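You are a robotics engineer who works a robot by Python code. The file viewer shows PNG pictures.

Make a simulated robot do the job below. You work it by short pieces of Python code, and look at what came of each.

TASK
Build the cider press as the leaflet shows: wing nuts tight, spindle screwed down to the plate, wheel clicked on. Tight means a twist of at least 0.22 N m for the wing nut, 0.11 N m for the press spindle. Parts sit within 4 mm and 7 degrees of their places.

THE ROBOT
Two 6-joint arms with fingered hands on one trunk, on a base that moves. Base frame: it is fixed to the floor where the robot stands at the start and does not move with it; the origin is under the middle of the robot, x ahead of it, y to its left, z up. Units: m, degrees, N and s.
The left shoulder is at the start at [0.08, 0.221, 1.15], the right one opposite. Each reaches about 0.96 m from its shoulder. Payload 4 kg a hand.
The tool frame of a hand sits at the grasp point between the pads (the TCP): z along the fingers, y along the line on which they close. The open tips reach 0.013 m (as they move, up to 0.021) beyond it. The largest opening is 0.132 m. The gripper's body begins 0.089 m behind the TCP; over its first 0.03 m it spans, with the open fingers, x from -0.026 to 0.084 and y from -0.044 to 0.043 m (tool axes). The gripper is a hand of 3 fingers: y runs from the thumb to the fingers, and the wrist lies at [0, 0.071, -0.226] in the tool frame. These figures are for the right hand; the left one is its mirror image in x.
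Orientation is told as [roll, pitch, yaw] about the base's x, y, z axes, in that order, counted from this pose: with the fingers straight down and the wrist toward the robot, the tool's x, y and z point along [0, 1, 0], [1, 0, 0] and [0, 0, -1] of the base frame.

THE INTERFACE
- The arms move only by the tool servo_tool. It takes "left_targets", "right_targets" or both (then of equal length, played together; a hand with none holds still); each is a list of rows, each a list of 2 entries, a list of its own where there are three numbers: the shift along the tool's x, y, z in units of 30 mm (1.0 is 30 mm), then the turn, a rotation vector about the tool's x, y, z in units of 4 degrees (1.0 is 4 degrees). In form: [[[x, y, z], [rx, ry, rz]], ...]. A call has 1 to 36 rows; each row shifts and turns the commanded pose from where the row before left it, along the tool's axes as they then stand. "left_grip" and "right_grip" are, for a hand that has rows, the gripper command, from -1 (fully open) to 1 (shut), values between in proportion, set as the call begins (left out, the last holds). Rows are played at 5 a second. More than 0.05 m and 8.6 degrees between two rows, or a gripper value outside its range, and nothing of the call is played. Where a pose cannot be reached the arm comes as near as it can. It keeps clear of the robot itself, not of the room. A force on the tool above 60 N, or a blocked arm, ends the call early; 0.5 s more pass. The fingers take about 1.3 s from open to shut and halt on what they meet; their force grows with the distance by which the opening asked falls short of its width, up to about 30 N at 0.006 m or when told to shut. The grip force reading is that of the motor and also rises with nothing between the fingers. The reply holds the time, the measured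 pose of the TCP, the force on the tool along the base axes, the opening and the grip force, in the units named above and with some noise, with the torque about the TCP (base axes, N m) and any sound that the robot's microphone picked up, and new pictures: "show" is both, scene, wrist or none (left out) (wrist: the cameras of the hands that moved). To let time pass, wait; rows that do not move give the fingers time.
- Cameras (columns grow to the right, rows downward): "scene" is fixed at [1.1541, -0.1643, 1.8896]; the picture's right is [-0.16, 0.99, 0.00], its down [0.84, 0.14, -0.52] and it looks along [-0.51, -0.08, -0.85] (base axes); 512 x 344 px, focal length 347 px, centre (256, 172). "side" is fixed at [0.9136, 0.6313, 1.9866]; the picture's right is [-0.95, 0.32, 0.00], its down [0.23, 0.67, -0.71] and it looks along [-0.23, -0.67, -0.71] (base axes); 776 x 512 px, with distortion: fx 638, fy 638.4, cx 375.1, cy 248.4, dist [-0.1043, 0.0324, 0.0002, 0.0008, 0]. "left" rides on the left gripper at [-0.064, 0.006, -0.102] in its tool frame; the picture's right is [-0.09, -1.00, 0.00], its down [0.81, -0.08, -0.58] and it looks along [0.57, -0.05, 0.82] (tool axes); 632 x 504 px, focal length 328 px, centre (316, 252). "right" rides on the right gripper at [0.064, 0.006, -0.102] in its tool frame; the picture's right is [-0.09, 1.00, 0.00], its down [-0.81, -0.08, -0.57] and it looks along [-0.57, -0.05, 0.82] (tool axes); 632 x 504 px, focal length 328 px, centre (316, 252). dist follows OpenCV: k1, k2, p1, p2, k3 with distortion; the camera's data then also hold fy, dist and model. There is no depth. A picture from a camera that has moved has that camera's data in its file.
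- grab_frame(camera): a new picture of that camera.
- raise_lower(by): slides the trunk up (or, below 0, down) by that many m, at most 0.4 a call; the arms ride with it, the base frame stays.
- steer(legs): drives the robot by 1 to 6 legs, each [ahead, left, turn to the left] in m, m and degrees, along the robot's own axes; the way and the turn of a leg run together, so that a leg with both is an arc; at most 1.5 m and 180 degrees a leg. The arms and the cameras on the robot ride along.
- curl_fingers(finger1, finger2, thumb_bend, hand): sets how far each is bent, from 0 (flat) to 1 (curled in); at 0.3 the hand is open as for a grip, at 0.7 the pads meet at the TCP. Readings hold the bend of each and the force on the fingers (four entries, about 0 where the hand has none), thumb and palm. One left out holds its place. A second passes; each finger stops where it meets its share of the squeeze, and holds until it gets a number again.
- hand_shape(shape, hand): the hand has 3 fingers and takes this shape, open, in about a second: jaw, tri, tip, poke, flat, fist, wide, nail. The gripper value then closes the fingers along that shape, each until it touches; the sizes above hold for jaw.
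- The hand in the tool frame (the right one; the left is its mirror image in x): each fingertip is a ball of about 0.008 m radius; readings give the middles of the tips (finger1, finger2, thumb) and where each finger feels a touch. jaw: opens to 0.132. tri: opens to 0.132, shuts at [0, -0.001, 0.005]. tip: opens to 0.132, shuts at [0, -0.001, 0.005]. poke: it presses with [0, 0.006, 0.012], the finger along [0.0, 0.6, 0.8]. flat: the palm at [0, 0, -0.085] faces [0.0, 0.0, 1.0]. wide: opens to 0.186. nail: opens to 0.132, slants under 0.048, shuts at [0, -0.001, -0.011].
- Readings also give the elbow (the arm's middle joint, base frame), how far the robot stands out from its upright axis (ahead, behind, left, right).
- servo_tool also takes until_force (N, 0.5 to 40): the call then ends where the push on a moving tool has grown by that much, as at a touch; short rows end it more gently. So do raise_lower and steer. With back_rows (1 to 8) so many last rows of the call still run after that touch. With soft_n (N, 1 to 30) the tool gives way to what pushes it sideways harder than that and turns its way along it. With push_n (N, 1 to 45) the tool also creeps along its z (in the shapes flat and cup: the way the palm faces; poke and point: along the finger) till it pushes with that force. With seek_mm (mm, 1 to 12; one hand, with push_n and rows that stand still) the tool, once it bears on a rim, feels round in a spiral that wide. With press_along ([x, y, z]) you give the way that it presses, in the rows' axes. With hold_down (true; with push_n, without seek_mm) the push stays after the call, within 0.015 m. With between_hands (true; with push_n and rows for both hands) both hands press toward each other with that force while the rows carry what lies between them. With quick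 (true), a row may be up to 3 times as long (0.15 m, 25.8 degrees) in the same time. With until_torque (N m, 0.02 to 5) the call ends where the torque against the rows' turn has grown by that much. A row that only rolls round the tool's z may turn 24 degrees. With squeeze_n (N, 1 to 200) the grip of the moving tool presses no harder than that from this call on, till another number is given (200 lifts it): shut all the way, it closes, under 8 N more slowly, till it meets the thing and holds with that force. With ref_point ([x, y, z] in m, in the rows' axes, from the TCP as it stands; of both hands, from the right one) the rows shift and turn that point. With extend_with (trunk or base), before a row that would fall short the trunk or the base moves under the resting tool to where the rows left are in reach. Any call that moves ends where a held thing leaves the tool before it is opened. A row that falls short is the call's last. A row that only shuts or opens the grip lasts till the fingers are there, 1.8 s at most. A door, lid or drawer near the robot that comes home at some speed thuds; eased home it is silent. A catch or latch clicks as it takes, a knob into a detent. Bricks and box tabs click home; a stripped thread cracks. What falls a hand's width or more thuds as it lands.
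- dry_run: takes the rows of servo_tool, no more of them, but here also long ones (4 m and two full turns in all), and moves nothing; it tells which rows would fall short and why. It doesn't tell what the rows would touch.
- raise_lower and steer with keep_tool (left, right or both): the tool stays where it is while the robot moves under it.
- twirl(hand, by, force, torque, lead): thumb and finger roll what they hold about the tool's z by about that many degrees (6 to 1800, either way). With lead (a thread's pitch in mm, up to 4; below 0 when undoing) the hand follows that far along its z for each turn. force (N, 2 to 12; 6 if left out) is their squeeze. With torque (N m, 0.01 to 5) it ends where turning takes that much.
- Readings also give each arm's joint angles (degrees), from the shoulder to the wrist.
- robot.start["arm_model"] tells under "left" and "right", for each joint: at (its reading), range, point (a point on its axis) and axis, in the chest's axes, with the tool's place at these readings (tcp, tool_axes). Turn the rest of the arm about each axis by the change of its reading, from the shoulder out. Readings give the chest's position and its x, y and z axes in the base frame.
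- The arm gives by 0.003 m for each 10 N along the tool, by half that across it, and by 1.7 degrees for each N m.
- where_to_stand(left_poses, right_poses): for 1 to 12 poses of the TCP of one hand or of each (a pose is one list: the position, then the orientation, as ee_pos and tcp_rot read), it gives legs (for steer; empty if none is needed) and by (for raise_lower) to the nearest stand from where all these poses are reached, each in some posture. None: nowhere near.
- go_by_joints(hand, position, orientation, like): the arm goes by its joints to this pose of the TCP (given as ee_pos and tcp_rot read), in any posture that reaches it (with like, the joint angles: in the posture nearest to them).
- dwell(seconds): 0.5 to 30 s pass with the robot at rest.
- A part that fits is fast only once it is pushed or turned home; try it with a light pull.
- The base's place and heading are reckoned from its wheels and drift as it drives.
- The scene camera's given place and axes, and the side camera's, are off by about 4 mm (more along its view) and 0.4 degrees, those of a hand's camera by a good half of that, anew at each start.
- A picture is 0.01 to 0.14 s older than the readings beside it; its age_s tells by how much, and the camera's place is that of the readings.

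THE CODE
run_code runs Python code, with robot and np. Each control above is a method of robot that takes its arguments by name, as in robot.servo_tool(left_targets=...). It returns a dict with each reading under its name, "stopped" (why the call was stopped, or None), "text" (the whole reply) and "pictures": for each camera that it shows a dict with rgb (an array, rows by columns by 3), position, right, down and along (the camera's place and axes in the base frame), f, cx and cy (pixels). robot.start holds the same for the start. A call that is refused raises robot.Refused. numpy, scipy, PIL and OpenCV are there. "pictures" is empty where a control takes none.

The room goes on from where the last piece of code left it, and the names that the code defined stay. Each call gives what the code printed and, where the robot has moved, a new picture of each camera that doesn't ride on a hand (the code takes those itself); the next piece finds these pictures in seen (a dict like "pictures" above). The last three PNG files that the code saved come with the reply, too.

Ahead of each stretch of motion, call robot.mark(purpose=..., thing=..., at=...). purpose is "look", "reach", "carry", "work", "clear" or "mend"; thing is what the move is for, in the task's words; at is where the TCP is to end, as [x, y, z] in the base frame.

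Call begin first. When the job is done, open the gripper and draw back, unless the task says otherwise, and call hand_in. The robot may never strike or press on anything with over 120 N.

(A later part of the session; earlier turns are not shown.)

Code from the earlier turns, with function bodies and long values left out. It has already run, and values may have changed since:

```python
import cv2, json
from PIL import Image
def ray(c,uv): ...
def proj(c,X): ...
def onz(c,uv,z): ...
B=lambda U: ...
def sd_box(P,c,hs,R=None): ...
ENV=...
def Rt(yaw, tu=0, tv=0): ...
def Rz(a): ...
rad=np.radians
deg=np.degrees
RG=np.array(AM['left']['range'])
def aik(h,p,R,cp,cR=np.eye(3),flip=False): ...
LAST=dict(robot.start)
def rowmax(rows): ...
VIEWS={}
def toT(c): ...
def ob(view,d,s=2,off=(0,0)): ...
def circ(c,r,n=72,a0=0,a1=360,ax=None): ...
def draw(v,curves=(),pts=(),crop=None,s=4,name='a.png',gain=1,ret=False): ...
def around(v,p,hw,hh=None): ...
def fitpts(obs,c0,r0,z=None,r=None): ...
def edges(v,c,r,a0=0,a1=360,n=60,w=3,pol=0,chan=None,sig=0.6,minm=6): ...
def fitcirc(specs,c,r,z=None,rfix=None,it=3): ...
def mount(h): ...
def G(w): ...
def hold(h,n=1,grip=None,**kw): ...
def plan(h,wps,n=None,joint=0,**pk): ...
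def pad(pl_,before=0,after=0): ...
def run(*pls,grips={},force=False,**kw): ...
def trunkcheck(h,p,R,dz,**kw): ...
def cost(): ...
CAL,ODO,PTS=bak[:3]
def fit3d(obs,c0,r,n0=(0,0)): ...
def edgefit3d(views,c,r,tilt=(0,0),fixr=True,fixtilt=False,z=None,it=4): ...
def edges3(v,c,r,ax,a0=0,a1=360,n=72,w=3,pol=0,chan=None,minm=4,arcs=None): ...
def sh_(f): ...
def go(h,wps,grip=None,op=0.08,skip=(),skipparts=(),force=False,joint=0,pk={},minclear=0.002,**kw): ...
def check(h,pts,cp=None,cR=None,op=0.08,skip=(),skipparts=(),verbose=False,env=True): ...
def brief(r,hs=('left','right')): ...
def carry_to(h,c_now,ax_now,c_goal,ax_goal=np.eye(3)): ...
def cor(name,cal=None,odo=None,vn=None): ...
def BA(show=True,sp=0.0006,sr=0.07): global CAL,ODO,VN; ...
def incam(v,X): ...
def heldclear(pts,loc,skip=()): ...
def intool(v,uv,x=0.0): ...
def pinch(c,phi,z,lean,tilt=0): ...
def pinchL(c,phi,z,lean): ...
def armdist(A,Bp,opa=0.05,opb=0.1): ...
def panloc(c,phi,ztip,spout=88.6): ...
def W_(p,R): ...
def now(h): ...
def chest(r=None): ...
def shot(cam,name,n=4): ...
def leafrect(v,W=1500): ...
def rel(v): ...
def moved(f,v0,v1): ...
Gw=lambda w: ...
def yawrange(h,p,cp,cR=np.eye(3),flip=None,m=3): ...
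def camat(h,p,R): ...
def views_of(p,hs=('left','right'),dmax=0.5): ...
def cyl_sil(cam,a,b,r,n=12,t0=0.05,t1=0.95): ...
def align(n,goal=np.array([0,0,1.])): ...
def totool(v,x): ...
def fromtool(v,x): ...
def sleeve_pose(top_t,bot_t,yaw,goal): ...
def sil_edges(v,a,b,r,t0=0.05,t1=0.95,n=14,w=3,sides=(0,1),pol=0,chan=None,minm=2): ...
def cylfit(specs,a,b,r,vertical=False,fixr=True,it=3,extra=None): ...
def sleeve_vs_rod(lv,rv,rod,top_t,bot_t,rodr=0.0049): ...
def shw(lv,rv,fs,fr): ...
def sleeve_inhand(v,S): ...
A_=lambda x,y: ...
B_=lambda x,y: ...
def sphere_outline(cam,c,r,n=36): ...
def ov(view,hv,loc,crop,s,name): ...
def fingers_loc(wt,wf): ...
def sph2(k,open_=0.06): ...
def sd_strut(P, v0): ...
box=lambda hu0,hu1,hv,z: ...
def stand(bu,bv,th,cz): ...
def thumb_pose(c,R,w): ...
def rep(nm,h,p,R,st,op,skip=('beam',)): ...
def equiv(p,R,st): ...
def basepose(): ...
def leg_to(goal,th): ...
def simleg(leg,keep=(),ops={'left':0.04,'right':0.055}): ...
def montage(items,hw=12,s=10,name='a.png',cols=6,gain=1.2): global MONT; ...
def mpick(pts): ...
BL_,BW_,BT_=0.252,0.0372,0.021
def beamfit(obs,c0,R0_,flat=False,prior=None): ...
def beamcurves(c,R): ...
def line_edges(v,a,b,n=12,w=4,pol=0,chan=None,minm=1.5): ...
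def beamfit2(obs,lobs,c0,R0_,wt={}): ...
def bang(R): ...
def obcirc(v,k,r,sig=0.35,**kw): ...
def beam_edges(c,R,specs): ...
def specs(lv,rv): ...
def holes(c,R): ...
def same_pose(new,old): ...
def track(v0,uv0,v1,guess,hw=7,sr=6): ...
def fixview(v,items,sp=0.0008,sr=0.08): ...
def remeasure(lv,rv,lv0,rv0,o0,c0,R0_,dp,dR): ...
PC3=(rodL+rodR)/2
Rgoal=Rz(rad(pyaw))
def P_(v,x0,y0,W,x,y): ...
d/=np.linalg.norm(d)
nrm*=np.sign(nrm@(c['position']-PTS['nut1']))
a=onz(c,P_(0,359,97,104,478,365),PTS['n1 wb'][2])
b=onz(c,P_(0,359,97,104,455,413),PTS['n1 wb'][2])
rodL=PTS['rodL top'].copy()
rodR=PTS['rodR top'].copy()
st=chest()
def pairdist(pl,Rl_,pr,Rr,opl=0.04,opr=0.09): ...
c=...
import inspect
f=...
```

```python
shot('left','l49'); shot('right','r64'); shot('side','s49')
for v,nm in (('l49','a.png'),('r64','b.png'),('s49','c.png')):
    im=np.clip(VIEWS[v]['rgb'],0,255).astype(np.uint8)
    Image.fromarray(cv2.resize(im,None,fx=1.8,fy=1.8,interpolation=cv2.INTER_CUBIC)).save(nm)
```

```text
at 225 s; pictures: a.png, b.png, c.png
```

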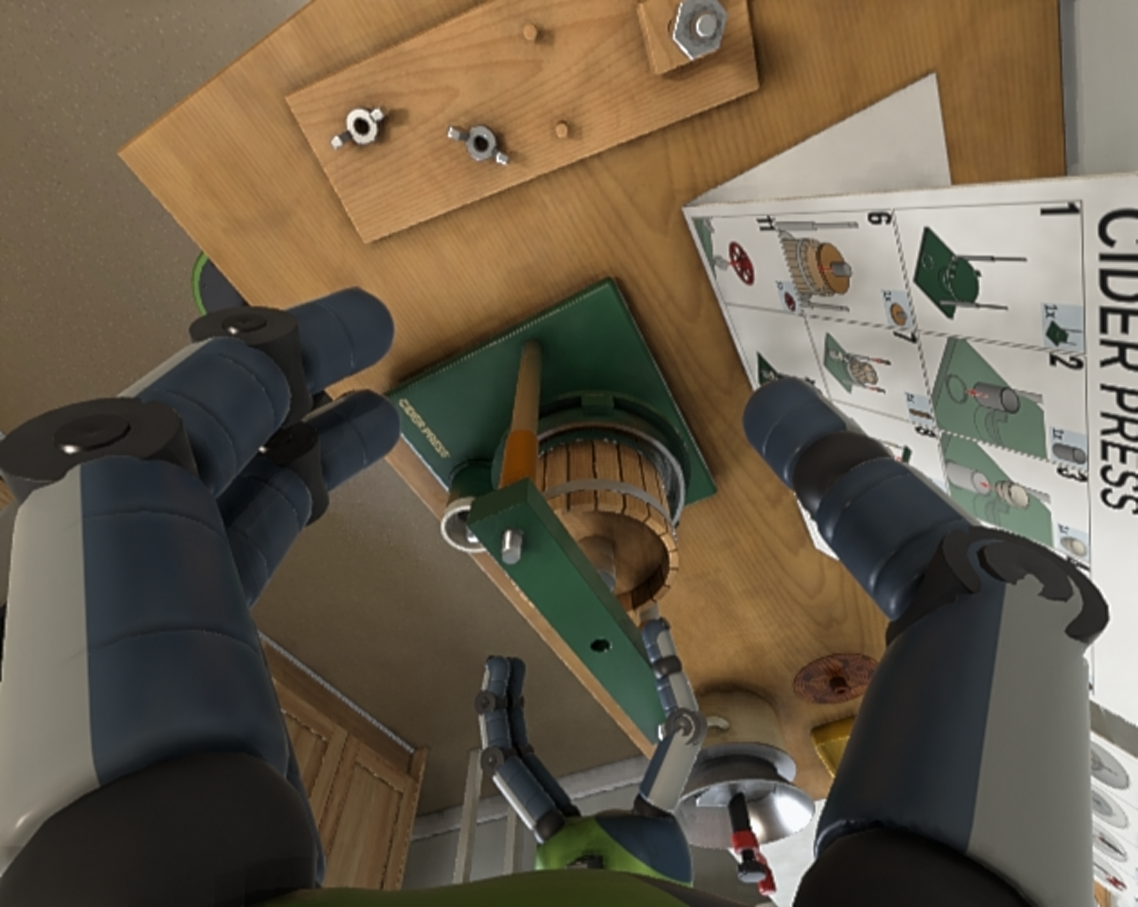

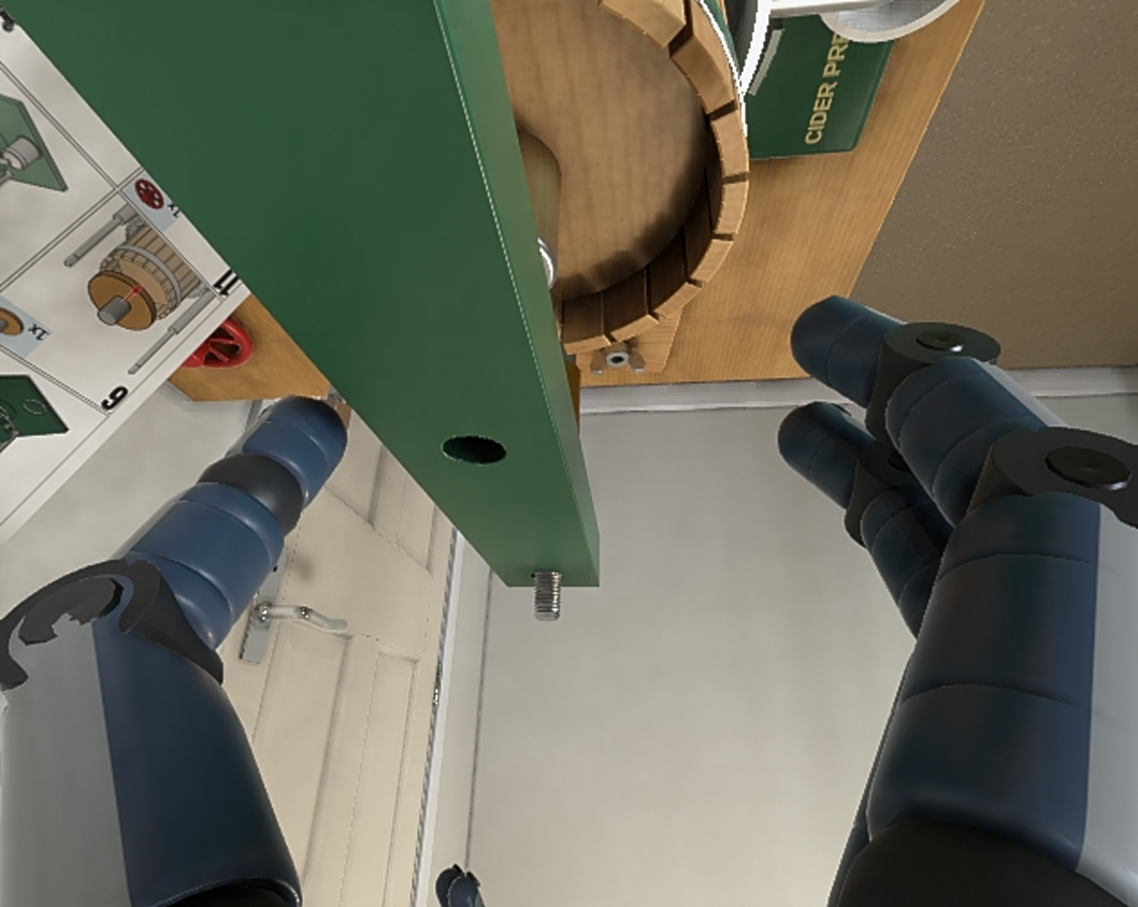

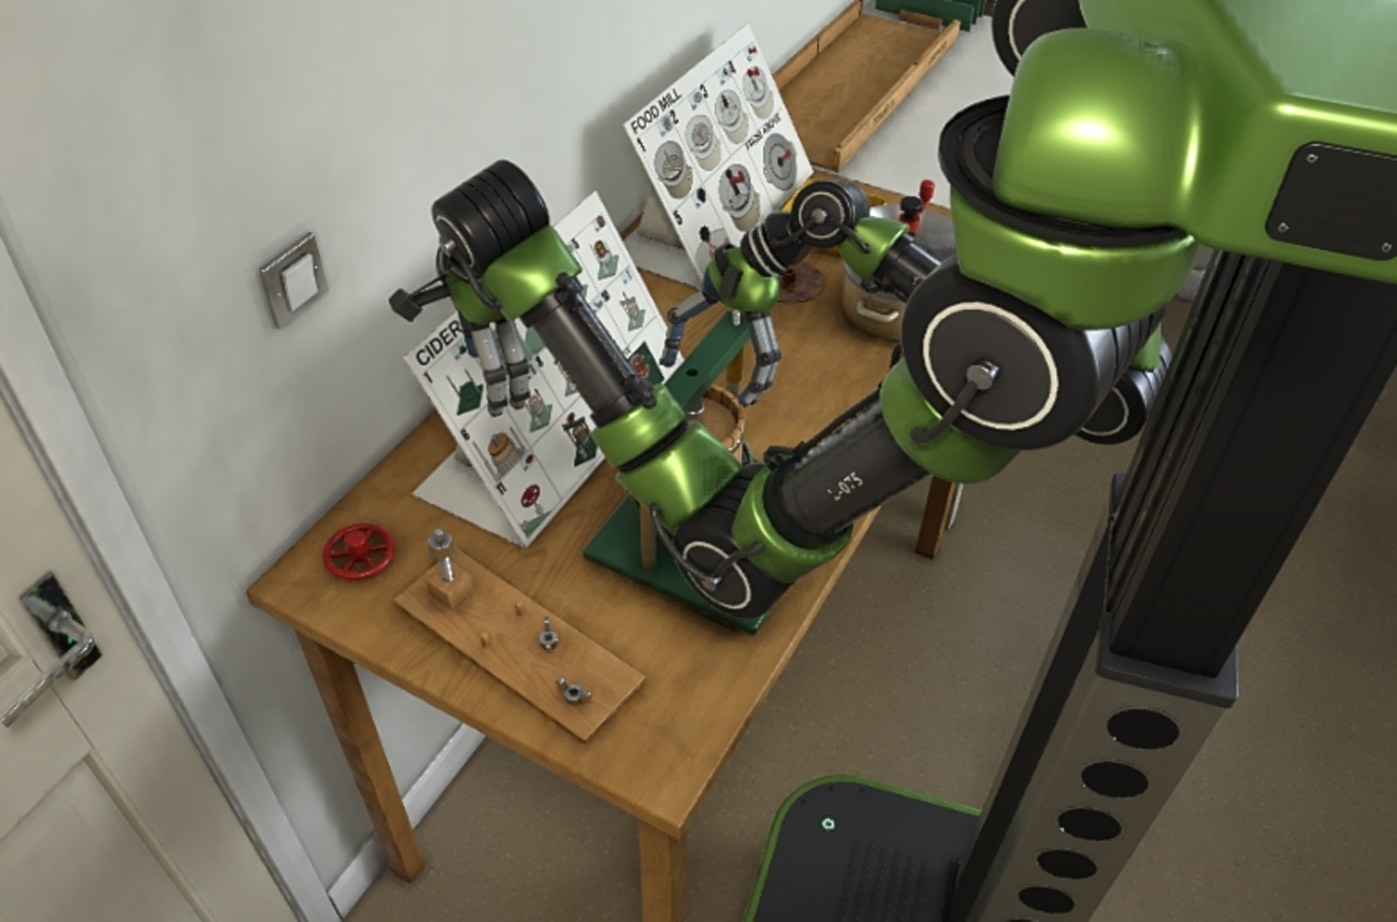

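```python
print(RG); st=chest(); print(st[0])
rodL=np.array([0.6149,0.3164,1.1154]); rodR=np.array([0.6122,0.1007,1.1154])
for nm,p in (('L',rodL),('R',rodR)):
    for y in range(0,360,15):
        k=aik('left',p+[0,0,0.012],Rt(y),*st,False)
        print(nm,y,None if k is None else (k['q'].round().astype(int).tolist(),round(k['m'])))
draw('r64',crop=(280,305,330,355),s=16,name='a.png',gain=1.1)
```

```text
[[-107.  107.]
 [ -66.  124.]
 [   0.    0.]
 [   2.  147.]
 [-164.  164.]
 [-115.  115.]
 [-172.  172.]]
[0.1722 0.3237 1.583 ]
L 0 ([-37, 27, 0, 84, 29, -144, 45], -29)
L 15 ([-36, 25, 0, 86, 38, -138, 63], -23)
L 30 ([-34, 23, 0, 90, 43, -131, 77], -16)
L 45 ([-33, 21, 0, 93, 45, -123, 90], -8)
L 60 ([-33, 18, 0, 97, 44, -115, 101], 0)
L 75 ([-33, 16, 0, 101, 42, -106, 113], 9)
L 90 ([-33, 13, 0, 104, 37, -98, 124], 17)
L 105 ([-35, 11, 0, 108, 30, -91, 137], 24)
L 120 ([-36, 9, 0, 110, 22, -85, 150], 22)
L 135 ([-39, 8, 0, 111, 11, -81, 165], 7)
L 150 ([-41, 8, 0, 112, 0, -80, -180], -8)
L 165 ([-44, 8, 0, 111, -11, -81, -164], 8)
L 180 ([-46, 9, 0, 110, -22, -85, -150], 22)
L 195 ([-48, 11, 0, 107, -30, -91, -136], 24)
L 210 ([-49, 13, 0, 104, -37, -98, -124], 17)
L 225 ([-50, 16, 0, 101, -42, -106, -112], 9)
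L 240 ([-50, 18, 0, 97, -44, -115, -101], 0)
L 255 ([-49, 21, 0, 93, -45, -123, -89], -8)
L 270 ([-48, 23, 0, 89, -43, -131, -77], -16)
L 285 ([-47, 25, 0, 86, -38, -138, -62], -23)
L 300 ([-45, 27, 0, 84, -29, -144, -45], -29)
L 315 ([-43, 28, 0, 82, -16, -149, -24], -34)
L 330 ([-41, 28, 0, 82, 0, -150, 0], -35)
L 345 ([-39, 28, 0, 82, 16, -149, 24], -34)
R 0 ([-55, 51, 0, 41, 30, -120, 52], -5)
R 15 ([-54, 47, 0, 48, 37, -115, 68], 0)
R 30 ([-53, 43, 0, 56, 40, -109, 82], 6)
R 45 ([-53, 40, 0, 62, 41, -102, 95], 13)
R 60 ([-53, 36, 0, 69, 39, -94, 108], 21)
R 75 ([-53, 33, 0, 74, 35, -87, 121], 28)
R 90 ([-54, 31, 0, 78, 28, -80, 135], 35)
R 105 ([-56, 29, 0, 81, 20, -75, 151], 21)
R 120 ([-58, 28, 0, 83, 9, -72, 167], 5)
R 135 ([-60, 27, 0, 83, -2, -71, -177], -5)
R 150 ([-61, 28, 0, 82, -14, -73, -160], 12)
R 165 ([-63, 29, 0, 80, -24, -77, -144], 28)
R 180 ([-64, 31, 0, 76, -31, -83, -130], 32)
R 195 ([-65, 34, 0, 72, -37, -90, -116], 25)
R 210 ([-66, 37, 0, 66, -40, -97, -103], 18)
R 225 ([-66, 41, 0, 60, -41, -104, -90], 11)
R 240 ([-65, 45, 0, 53, -39, -111, -76], 4)
R 255 ([-64, 49, 0, 45, -35, -117, -61], -2)
R 270 ([-63, 53, 0, 37, -27, -121, -46], -6)
R 285 ([-62, 57, 0, 30, -18, -123, -29], -8)
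R 300 ([-60, 60, 0, 23, -8, -123, -13], -8)
R 315 ([-59, 61, 0, 21, 2, -122, 3], -7)
R 330 ([-57, 59, 0, 26, 12, -123, 19], -8)
R 345 ([-56, 55, 0, 33, 22, -122, 36], -7)
a.png crop (280, 305) scale 16
at 225 s; pictures: a.png
```

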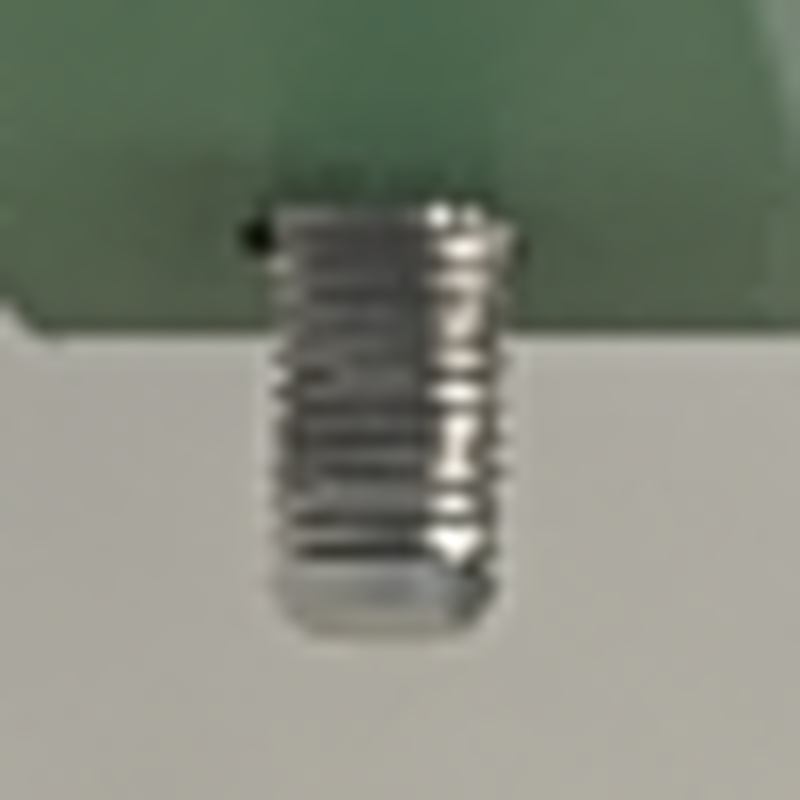

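```python
def yr2(h,p,st_,flip,m=2,step=5):
    ys=np.arange(0,360,step); ok=[]
    for y in ys:
        k=aik(h,p,Rt(y),*st_,flip); ok.append(k is not None and k['m']>=m)
    ok=np.array(ok)
    if ok.all(): return [(0,360)]
    i0=np.where(~ok)[0][0]; out=[];s=None
    for j in range(1,len(ys)+1):
        o=ok[(i0+j)%len(ys)]; y=(i0+j)*step
        if o and s is None: s=y
        if not o and s is not None: out.append((s%360,s%360+y-step-s)); s=None
    return out
PCc=np.array([0.6135,0.2086,1.1154])
for nm,p in (('L',rodL+[0,0,0.012]),('R',rodR+[0,0,0.012]),('S hi',PCc+[0,0,0.08]),('S lo',PCc+[0,0,0.03])):
    for h in ('left','right'):
        for fl in (False,True):
            print(nm,h,fl,yr2(h,p,st,fl))
# range as function of horizontal distance from shoulder
print('--- distance scan')
for d in np.arange(0.35,0.85,0.04):
    s_=stand(0,0,0,1.585)
    p=np.array([0.08+d,0.221,1.127])
    print(round(d,2),yr2('left',p,s_,False),yr2('left',p,s_,True))
```

```text
L left False [(np.int64(65), np.int64(140)), (np.int64(160), np.int64(235))]
L left True [(np.int64(65), np.int64(125)), (np.int64(175), np.int64(235))]
L right False [(np.int64(135), np.int64(200)), (np.int64(225), np.int64(285))]
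L right True [(np.int64(135), np.int64(185)), (np.int64(235), np.int64(285))]
R left False [(np.int64(20), np.int64(120)), (np.int64(145), np.int64(240))]
R left True [(np.int64(20), np.int64(105)), (np.int64(160), np.int64(240))]
R right False [(np.int64(105), np.int64(165)), (np.int64(190), np.int64(250))]
R right True [(np.int64(105), np.int64(150)), (np.int64(200), np.int64(250))]
S hi left False [(np.int64(60), np.int64(125)), (np.int64(155), np.int64(220))]
S hi left True [(np.int64(60), np.int64(110)), (np.int64(165), np.int64(220))]
S hi right False [(np.int64(140), np.int64(180)), (np.int64(210), np.int64(250))]
S hi right True [(np.int64(140), np.int64(170)), (np.int64(220), np.int64(250))]
S lo left False [(np.int64(50), np.int64(125)), (np.int64(150), np.int64(230))]
S lo left True [(np.int64(50), np.int64(110)), (np.int64(165), np.int64(230))]
S lo right False [(np.int64(125), np.int64(185)), (np.int64(205), np.int64(265))]
S lo right True [(np.int64(125), np.int64(170)), (np.int64(220), np.int64(265))]
--- distance scan
0.35 [(np.int64(105), np.int64(170)), (np.int64(190), np.int64(255))] [(np.int64(105), np.int64(155)), (np.int64(205), np.int64(255))]
0.39 [(np.int64(100), np.int64(170)), (np.int64(190), np.int64(260))] [(np.int64(100), np.int64(155)), (np.int64(205), np.int64(260))]
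0.43 [(np.int64(100), np.int64(170)), (np.int64(190), np.int64(260))] [(np.int64(100), np.int64(155)), (np.int64(205), np.int64(260))]
0.47 [(np.int64(95), np.int64(170)), (np.int64(190), np.int64(265))] [(np.int64(95), np.int64(155)), (np.int64(205), np.int64(265))]
0.51 [(np.int64(90), np.int64(170)), (np.int64(190), np.int64(270))] [(np.int64(90), np.int64(155)), (np.int64(205), np.int64(270))]
0.55 [(np.int64(85), np.int64(170)), (np.int64(190), np.int64(275))] [(np.int64(85), np.int64(155)), (np.int64(205), np.int64(275))]
0.59 [(np.int64(75), np.int64(170)), (np.int64(190), np.int64(285))] [(np.int64(75), np.int64(155)), (np.int64(205), np.int64(285))]
0.63 [(np.int64(45), np.int64(170)), (np.int64(190), np.int64(315))] [(np.int64(45), np.int64(155)), (np.int64(205), np.int64(315))]
0.67 [(np.int64(85), np.int64(170)), (np.int64(190), np.int64(275))] [(np.int64(85), np.int64(155)), (np.int64(205), np.int64(275))]
0.71 [(np.int64(120), np.int64(170)), (np.int64(190), np.int64(240))] [(np.int64(120), np.int64(155)), (np.int64(205), np.int64(240))]
0.75 [(np.int64(165), np.int64(170)), (np.int64(190), np.int64(195))] []
0.79 [] []
0.83 [] []
at 225 s; pictures: none, as the robot has not moved
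```

```python
nut1=np.array([0.6637,0.4724,0.8595]); nut2=np.array([0.5957,0.5223,0.8595])
pr,Rr=now('right'); pl,Rl=now('left')
parkR=(np.array([0.73,-0.12,1.12]),Rt(-160,20,0))
wR=[(pr-0.065*Rr[:,2],Rr),(np.array([0.65,0.04,1.175]),Rt(186,26,-2)),parkR]
A=plan('right',wR); check('right',A['pts'],op=0.092,verbose=True)
pre2=np.array([nut2[0],nut2[1],0.93])+Rt(90)@np.array([0,-0.0022,0])
Bp=plan('left',[(np.array([0.64,0.50,1.06]),Rt(105)),(pre2,Rt(90))]); check('left',Bp['pts'],op=0.06,verbose=True)
print(armdist(Bp,A,0.07,0.092))
rep('grasp',"left",np.array([pre2[0],pre2[1],0.862]),Rt(90),st,0.04,skip=())
# what the parked camera sees
c=camat('right',*parkR); print(proj(c,[rodL,rodR,PCc]), np.linalg.norm(c['position']-rodR),np.linalg.norm(c['position']-rodL), c['position'])
```

```text
0 [0.594 0.194 1.117] [  20.  -24.    0.  134. -151.   68.    3.] 13 (0.017, 'beam', 'fing')
1 [0.594 0.175 1.142] [  25.  -21.    0.  137. -149.   75.    1.] 10 (0.039, 'beam', 'fing')
2 [0.6   0.151 1.158] [  30.  -18.    0.  137. -145.   81.   -2.] 10 (0.056, 'beam', 'fing')
3 [0.613 0.121 1.164] [  35.  -13.    0.  135. -142.   86.   -5.] 12 (0.05, 'rods', 'fing')
4 [0.627 0.09  1.168] [  39.   -8.    0.  132. -139.   90.   -9.] 15 (0.045, 'rods', 'fing')
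5 [0.641 0.059 1.171] [  43.   -3.    0.  128. -137.   93.  -12.] 19 (0.054, 'rods', 'fing')
6 [0.656 0.029 1.169] [  45.    1.    0.  123. -135.   95.  -16.] 20 (0.068, 'rods', 'fing')
7 [ 0.67  -0.     1.161] [  47.    5.    0.  117. -134.   96.  -21.] 19 (0.089, 'beam', 'fing')
8 [ 0.685 -0.029  1.151] [  49.    9.    0.  110. -133.   96.  -27.] 19 (0.111, 'beam', 'fing')
9 [ 0.699 -0.059  1.141] [  51.   12.    0.  104. -132.   96.  -32.] 19 (0.138, 'beam', 'fing')
10 [ 0.714 -0.088  1.131] [  52.   16.    0.   97. -131.   96.  -38.] 19 (0.148, 'leaf2', 'cam')
11 [ 0.725 -0.11   1.124] [  53.   20.    0.   91. -131.   95.  -42.] 20 (0.127, 'leaf2', 'cam')
12 [ 0.73 -0.12  1.12] [  53.   21.    0.   88. -131.   95.  -44.] 20 (0.118, 'leaf2', 'cam')
right rows 13 margin 10 max dq 7 clear (0.017, 'beam', 'fing', 0) q end [  53.   21.    0.   88. -131.   95.  -44.]
0 [0.712 0.446 1.22 ] [-19.  22.   0. 110.  19. -95. 158.] 14 (0.168, 'beam', 'fing')
1 [0.7   0.455 1.193] [-18.  18.   0. 110.  23. -94. 151.] 21 (0.153, 'beam', 'fing')
2 [0.688 0.464 1.167] [-16.  15.   0. 109.  27. -93. 144.] 22 (0.135, 'beam', 'fing')
3 [0.676 0.473 1.14 ] [-14.  12.   0. 108.  31. -93. 136.] 22 (0.122, 'beam', 'fing')
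4 [0.664 0.482 1.113] [-12.  10.   0. 106.  35. -94. 128.] 21 (0.112, 'beam', 'fing')
5 [0.652 0.491 1.086] [-11.   8.   0. 104.  37. -94. 120.] 21 (0.105, 'beam', 'fing')
6 [0.64  0.499 1.057] [ -9.   6.   0. 101.  39. -95. 112.] 20 (0.101, 'beam', 'fing')
7 [0.629 0.505 1.027] [ -8.   5.   0.  98.  40. -95. 105.] 20 (0.104, 'beam', 'fing')
8 [0.618 0.51  0.996] [ -8.   3.   0.  94.  40. -94.  98.] 21 (0.112, 'beam', 'fing')
9 [0.607 0.515 0.965] [ -7.   3.   0.  90.  40. -92.  92.] 23 (0.119, 'rods', 'fing')
10 [0.599 0.518 0.941] [ -6.   2.   0.  87.  40. -92.  87.] 23 (0.108, 'table', 'fing')
11 [0.596 0.52  0.93 ] [ -6.   2.   0.  85.  40. -91.  84.] 24 (0.097, 'table', 'fing')
left rows 12 margin 14 max dq 8 clear (0.097, 'table', 'fing', 11) q end [ -6.   2.   0.  85.  40. -91.  84.]
0.249
grasp [ -6   5   0  70  40 -82  76] 33 {'table': (0.029, 'fing')}
[[321.4757 421.0677]
 [380.3482 391.5483]
 [344.6319 409.4823]] 0.3497626942627568 0.5506698170633171 [ 0.7462 -0.2125  1.1948]
at 225 s; pictures: none, as the robot has not moved
```

```python
robot.mark(purpose='clear',thing='beam',at=[float(x) for x in B(parkR[0])])
r=go('right',wR,op=0.092)
robot.mark(purpose='reach',thing='wing nut',at=[float(x) for x in B(np.array([pre2[0],pre2[1],0.862]))])
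pre2[2]=0.915
r=go('left',[(np.array([0.64,0.50,1.06]),Rt(105)),(pre2,Rt(90))],grip=G(0.042),op=0.06)
shot('left','l50'); shot('right','r65')
draw('l50',[circ(nut2,0.011),circ(nut2,0.00545),circ(nut1,0.011)],s=2,name='a.png')
draw('r65',[circ(rodL,0.0049),circ(rodR,0.0049)],s=2,name='b.png')
```

```text
right rows 13 margin 10 max dq 7 clear (0.017, 'beam', 'fing', 0) q end [  53.   21.    0.   88. -131.   95.  -44.]
right T [ 0.731  -0.1207  1.1204] [ -19.     6.6 -160.7] F [-0.   0.6  0.4] M [0.019 0.037 0.   ] w 0.0924 gf 0.1 q [  54   21    0   89 -131   96  -44]
  at [ 0.7292 -0.1212  1.1203] [ -18.92    6.41 -160.97] err mm [-0.8 -1.2  0.3]
left rows 13 margin 14 max dq 8 clear (0.082, 'table', 'fing', 12) q end [ -5.   2.   0.  82.  40. -89.  82.]
left T [0.596  0.5234 0.9145] [ 0.1 -0.2 90.6] F [ 0.5  0.7 -0.3] M [-0.021 -0.008  0.01 ] w 0.0417 gf 0.1 q [ -6   2   0  82  40 -89  83]
  at [0.5984 0.5219 0.9149] [ 0.06 -0.33 90.29] err mm [ 2.7  1.8 -0.1]
a.png crop (0, 0) scale 2
b.png crop (0, 0) scale 2
at 232 s; pictures: scene, side, a.png, b.png
```

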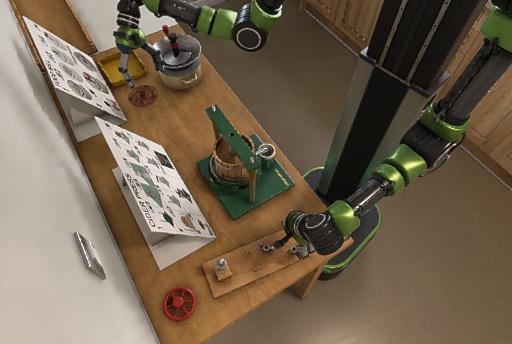

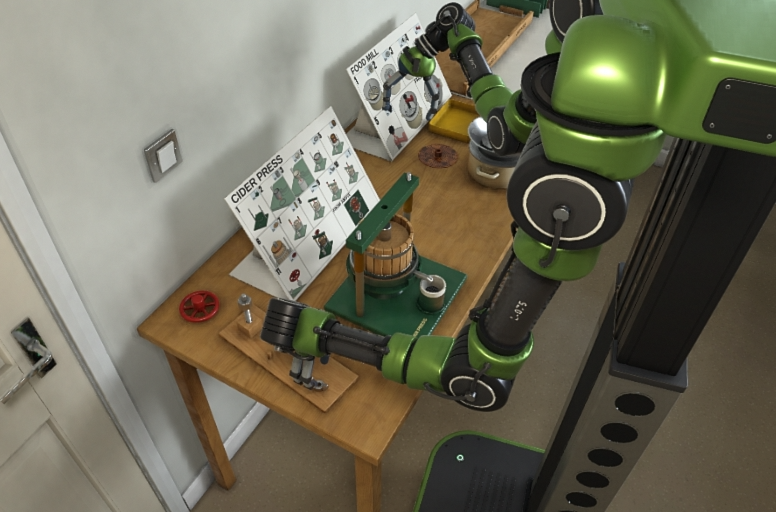

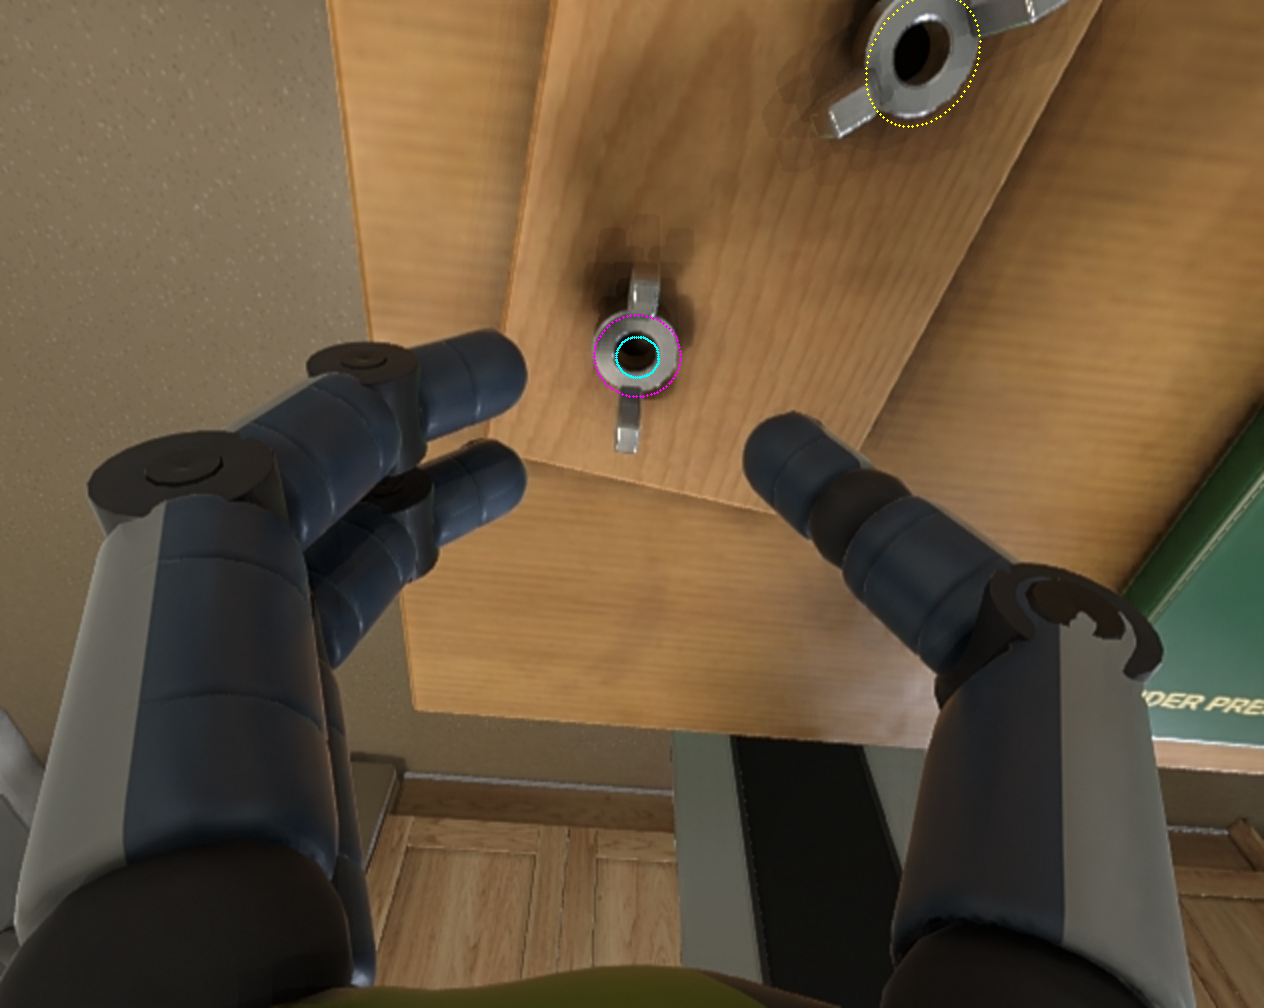

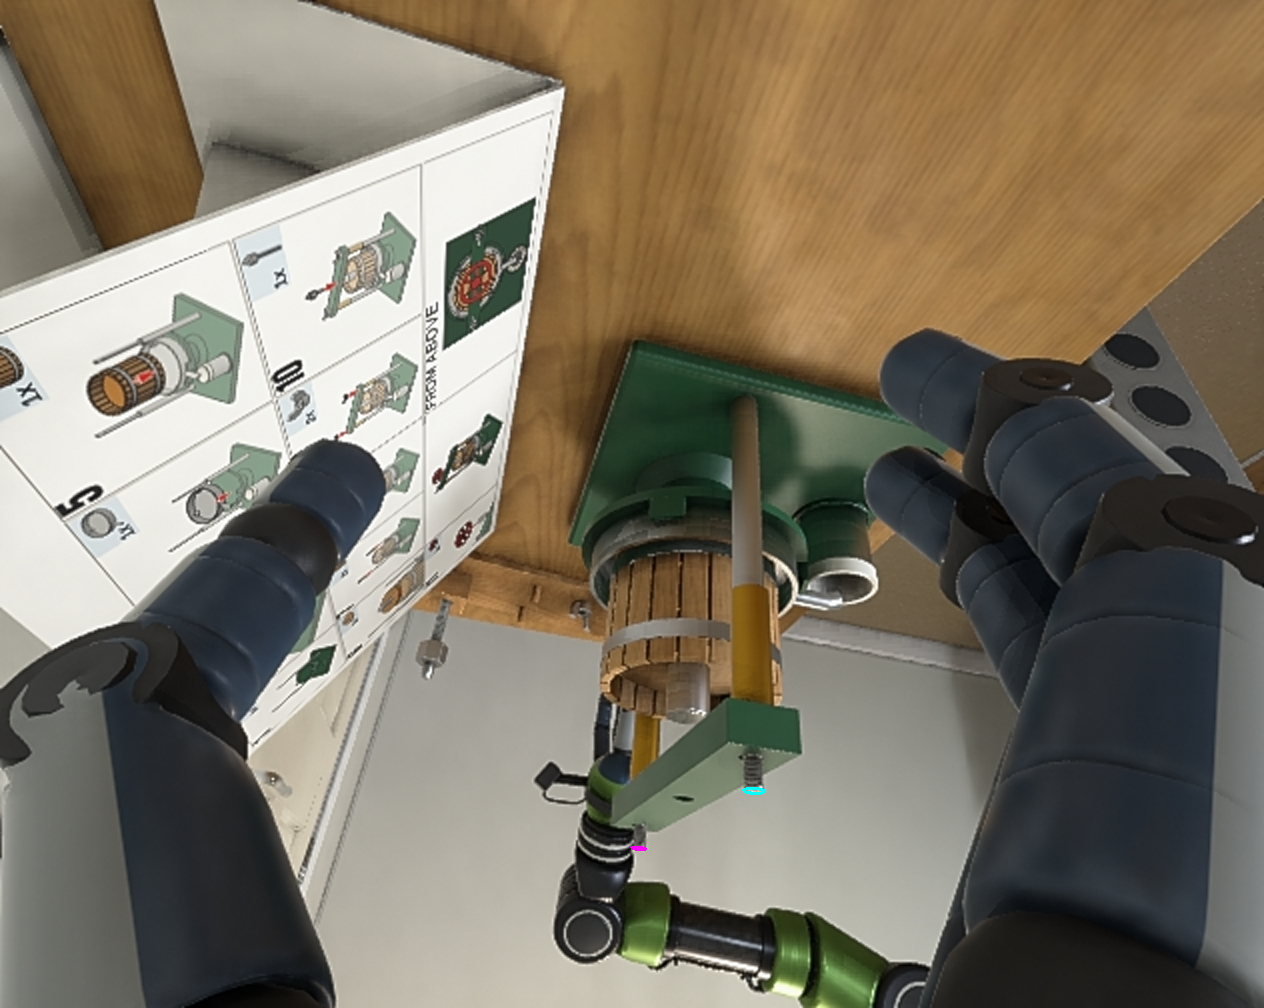

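```python
f=edgefit3d([('l50',{})],nut2,0.00545,fixtilt=True,z=0.8595); print(f)
f2=edgefit3d([('l50',{})],f['c'],0.011,fixtilt=True,z=0.8595,fixr=False); print(f2)
def nutcurves(c,ang,R=np.eye(3)):
    # c: hub top centre
    A_=R@Rz(rad(ang)); cs=[circ(c,0.011,48,ax=R),circ(c,0.00545,24,ax=R),circ(c-0.0105*R[:,2],0.011,48,ax=R)]
    W=[]
    for s in (1,-1):
        for t in (0.00265,-0.00265):
            pl_=np.array([[0.010,t,0],[0.0143,t,0.0133],[0.0215,t,0.0133],[0.0235,t,0.005],[0.011,t,-0.006]])*[s,1,1]
            for i in range(4): W.append(np.linspace(pl_[i],pl_[i+1],8))
    return cs+[c+np.vstack(W)@A_.T]
draw('l50',nutcurves(f['c'],0),crop=around('l50',f['c']+[0,0,0.005],58),s=8,name='a.png',gain=1.2)
draw('r65',[],crop=(295,335,410,435),s=9,name='b.png',gain=1.2)
print('nut in tool',totool('l50',f['c']), rel('l50')[0])
```

```text
{'c': array([0.597 , 0.5229, 0.8595]), 'ax': array([[1., 0., 0.],
       [0., 1., 0.],
       [0., 0., 1.]]), 'tilt': array([0., 0.]), 'r': 0.00545, 'rms': 0.25, 'n': [72]}
{'c': array([0.5973, 0.523 , 0.8595]), 'ax': array([[1., 0., 0.],
       [0., 1., 0.],
       [0., 0., 1.]]), 'tilt': array([0., 0.]), 'r': 0.01081, 'rms': 0.32, 'n': [72]}
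a.png crop (259, 122) scale 8
b.png crop (295, 335) scale 9
nut in tool [0.0013 0.0007 0.0554] [0.5984 0.5219 0.9149]
at 232 s; pictures: a.png, b.png
```

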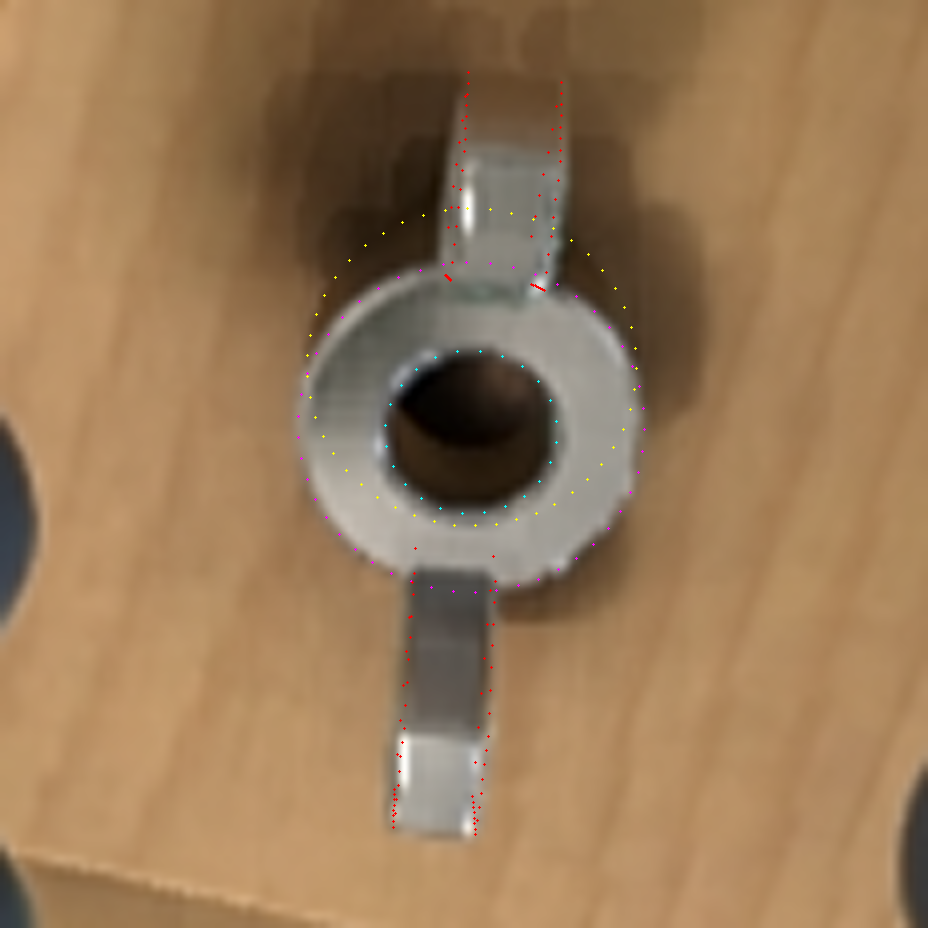

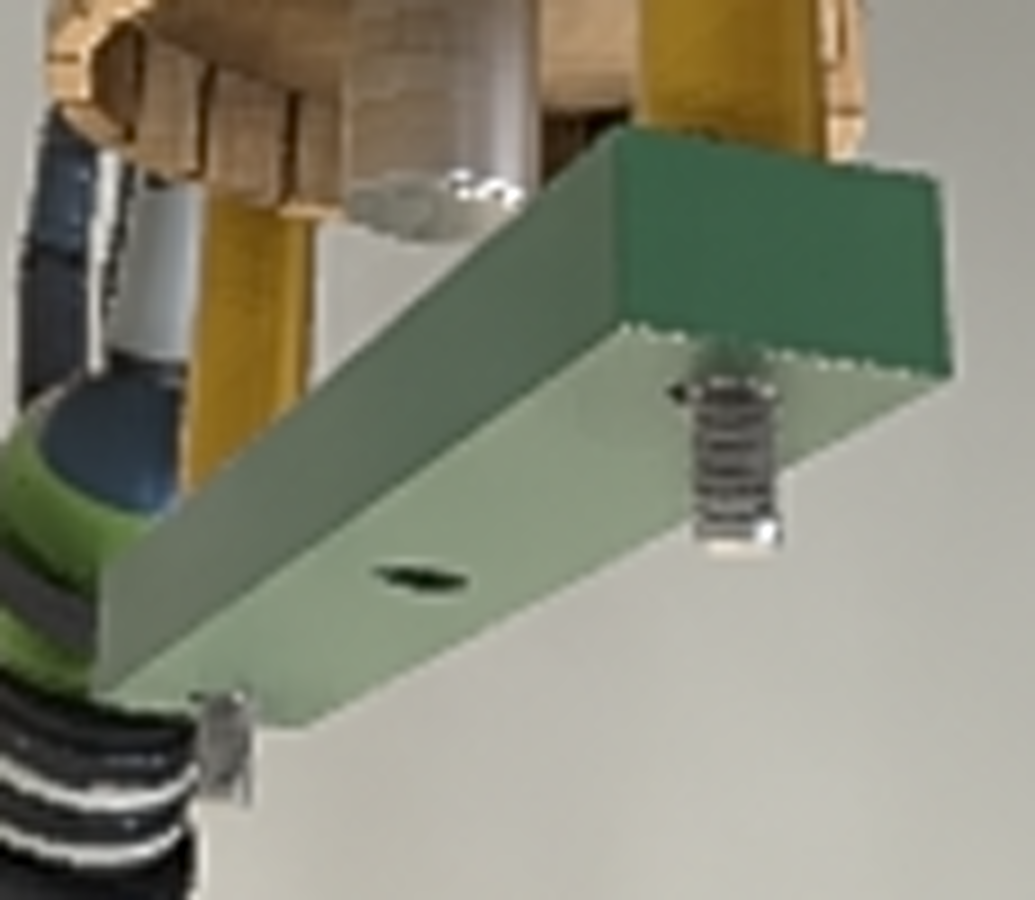

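```python
print([k for k in LAST.keys() if k.startswith('left')])
print({k:LAST[k] for k in LAST if k.startswith('left') and ('tip' in k or 'touch' in k)})
c2=(f['c']+f2['c'])/2
p0,R0_=rel('l50'); Rg=Rt(90)
goal=c2-Rg@np.array([0,0.0022,0.0035])
d=goal-p0; print(d)
pn,Rn=now('left')
r=go('left',[(pn+d*[1,1,0.6],Rg),(pn+d,Rg)],op=0.042,pk=dict(step=0.012,rnd=0.008),until_force=3)
shot('left','l51')
g=edgefit3d([('l51',{})],c2,0.00545,fixtilt=True,z=0.8595); print(g, totool('l51',g['c']))
draw('l51',nutcurves(g['c'],0),crop=around('l51',g['c'],130,100),s=4,name='a.png',gain=1.2)
print({k:LAST[k] for k in LAST if k.startswith('left') and ('tip' in k or 'touch' in k)})
```

```text
['left_ee_pos', 'left_tcp_rot', 'left_contact_force', 'left_moment', 'left_width', 'left_finger_force', 'left_shape', 'left_bend', 'left_finger forces', 'left_fingertips', 'left_joint angles', 'left_elbow', "left joints allow a turn about the tool's z of", 'left_mean force', 'left_touch']
{'left_fingertips': [[-0.0123, 0.0295, 0.0055], [0.0126, 0.0288, 0.006], [-0.0002, -0.0293, 0.0035]], 'left_touch': [[-0.0075, 0.0083, 0.0043], [0.0077, 0.0087, 0.0041], [0.0004, -0.0096, 0.0024]]}
[-0.0013 -0.0011 -0.0519]
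left rows 6 margin 27 max dq 3 clear (0.03, 'table', 'fing', 5) q end [ -6.   5.   0.  70.  40. -82.  76.]
STOPPED: stopped in row 6 (left hand): the force on the tool changed by as much as was asked; the commanded pose now lies on the row's line, as far along as the tool got
left T [0.5968 0.5209 0.8652] [-0.2  0.  90.1] F [ 0.4 -0.3  0.6] M [-0.028 -0.002 -0.02 ] w 0.0418 gf 0.1 q [ -6   5   0  71  40 -82  76]
  at [0.5968 0.5201 0.8637] [-0.23 -0.11 89.87] err mm [-0.3 -0.7  0.7]
{'c': array([0.5961, 0.5228, 0.8595]), 'ax': array([[1., 0., 0.],
       [0., 1., 0.],
       [0., 0., 1.]]), 'tilt': array([0., 0.]), 'r': 0.00545, 'rms': 0.31, 'n': [72]} [0.0008 0.0027 0.0042]
a.png crop (183, 126) scale 4
{'left_fingertips': [[-0.0123, 0.0295, 0.0055], [0.0127, 0.0285, 0.0052], [-0.0002, -0.0293, 0.0035]], 'left_touch': [[-0.0075, 0.0083, 0.0043], [0.0077, 0.0087, 0.0041], [0.0004, -0.0096, 0.0024]]}
at 235 s; pictures: scene, side, a.png
```

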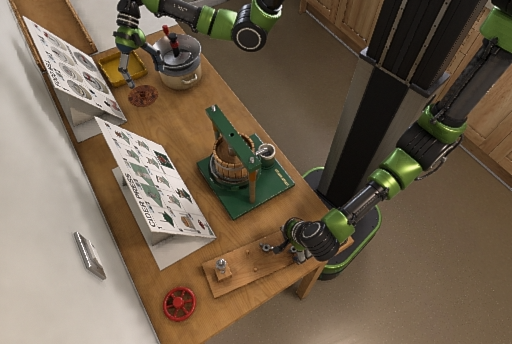

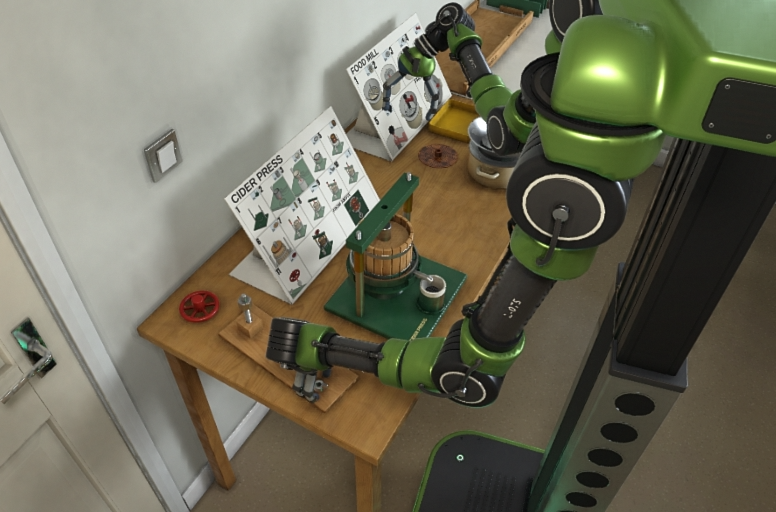

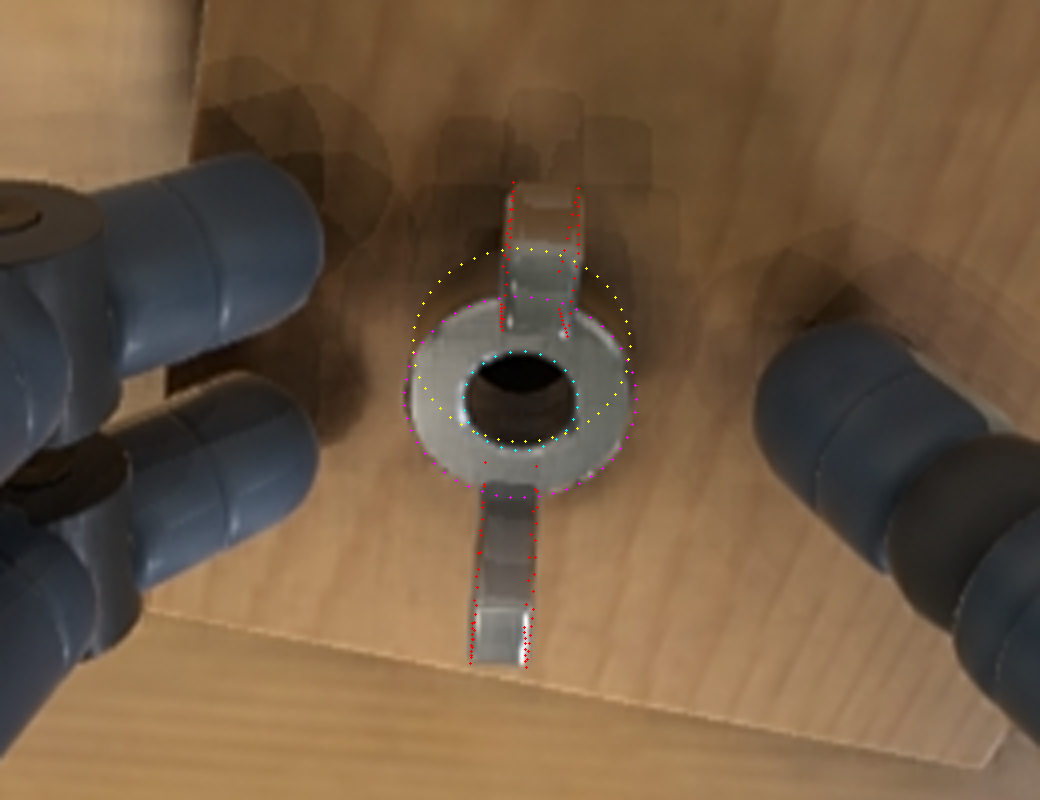

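```python
r=hold('left',1,grip=1.0,squeeze_n=15)
print(r['left_fingertips'],r['left_touch'],r['left_finger forces'])
shot('left','l52')
g=edgefit3d([('l52',{})],g['c'],0.00545,fixtilt=True,z=0.8595); print(g, totool('l52',g['c']))
draw('l52',nutcurves(g['c'],0),crop=around('l52',g['c'],90,80),s=5,name='a.png',gain=1.2)
```

```text
left T [0.5964 0.5208 0.8653] [-0.2  0.  90.1] F [ 1.  -0.2 -0.4] M [ 0.022 -0.006  0.02 ] w 0.0148 gf 10.3 q [ -6   4   0  71  40 -82  76]
[[-0.0123, 0.0121, 0.0044], [0.0128, 0.0127, 0.0046], [0.0004, -0.0163, 0.0024]] [[-0.0077, 0.0086, 0.0049], [0.0086, 0.008, 0.0054], [-0.0005, -0.0105, 0.0027]] [3.6, 5.4, 0.1, 0.1, 8.4, 0.1]
{'c': array([0.5957, 0.5217, 0.8595]), 'ax': array([[1., 0., 0.],
       [0., 1., 0.],
       [0., 0., 1.]]), 'tilt': array([0., 0.]), 'r': 0.00545, 'rms': 0.41, 'n': [72]} [0.0009 0.0017 0.0043]
a.png crop (225, 146) scale 5
at 237 s; pictures: scene, side, a.png
```

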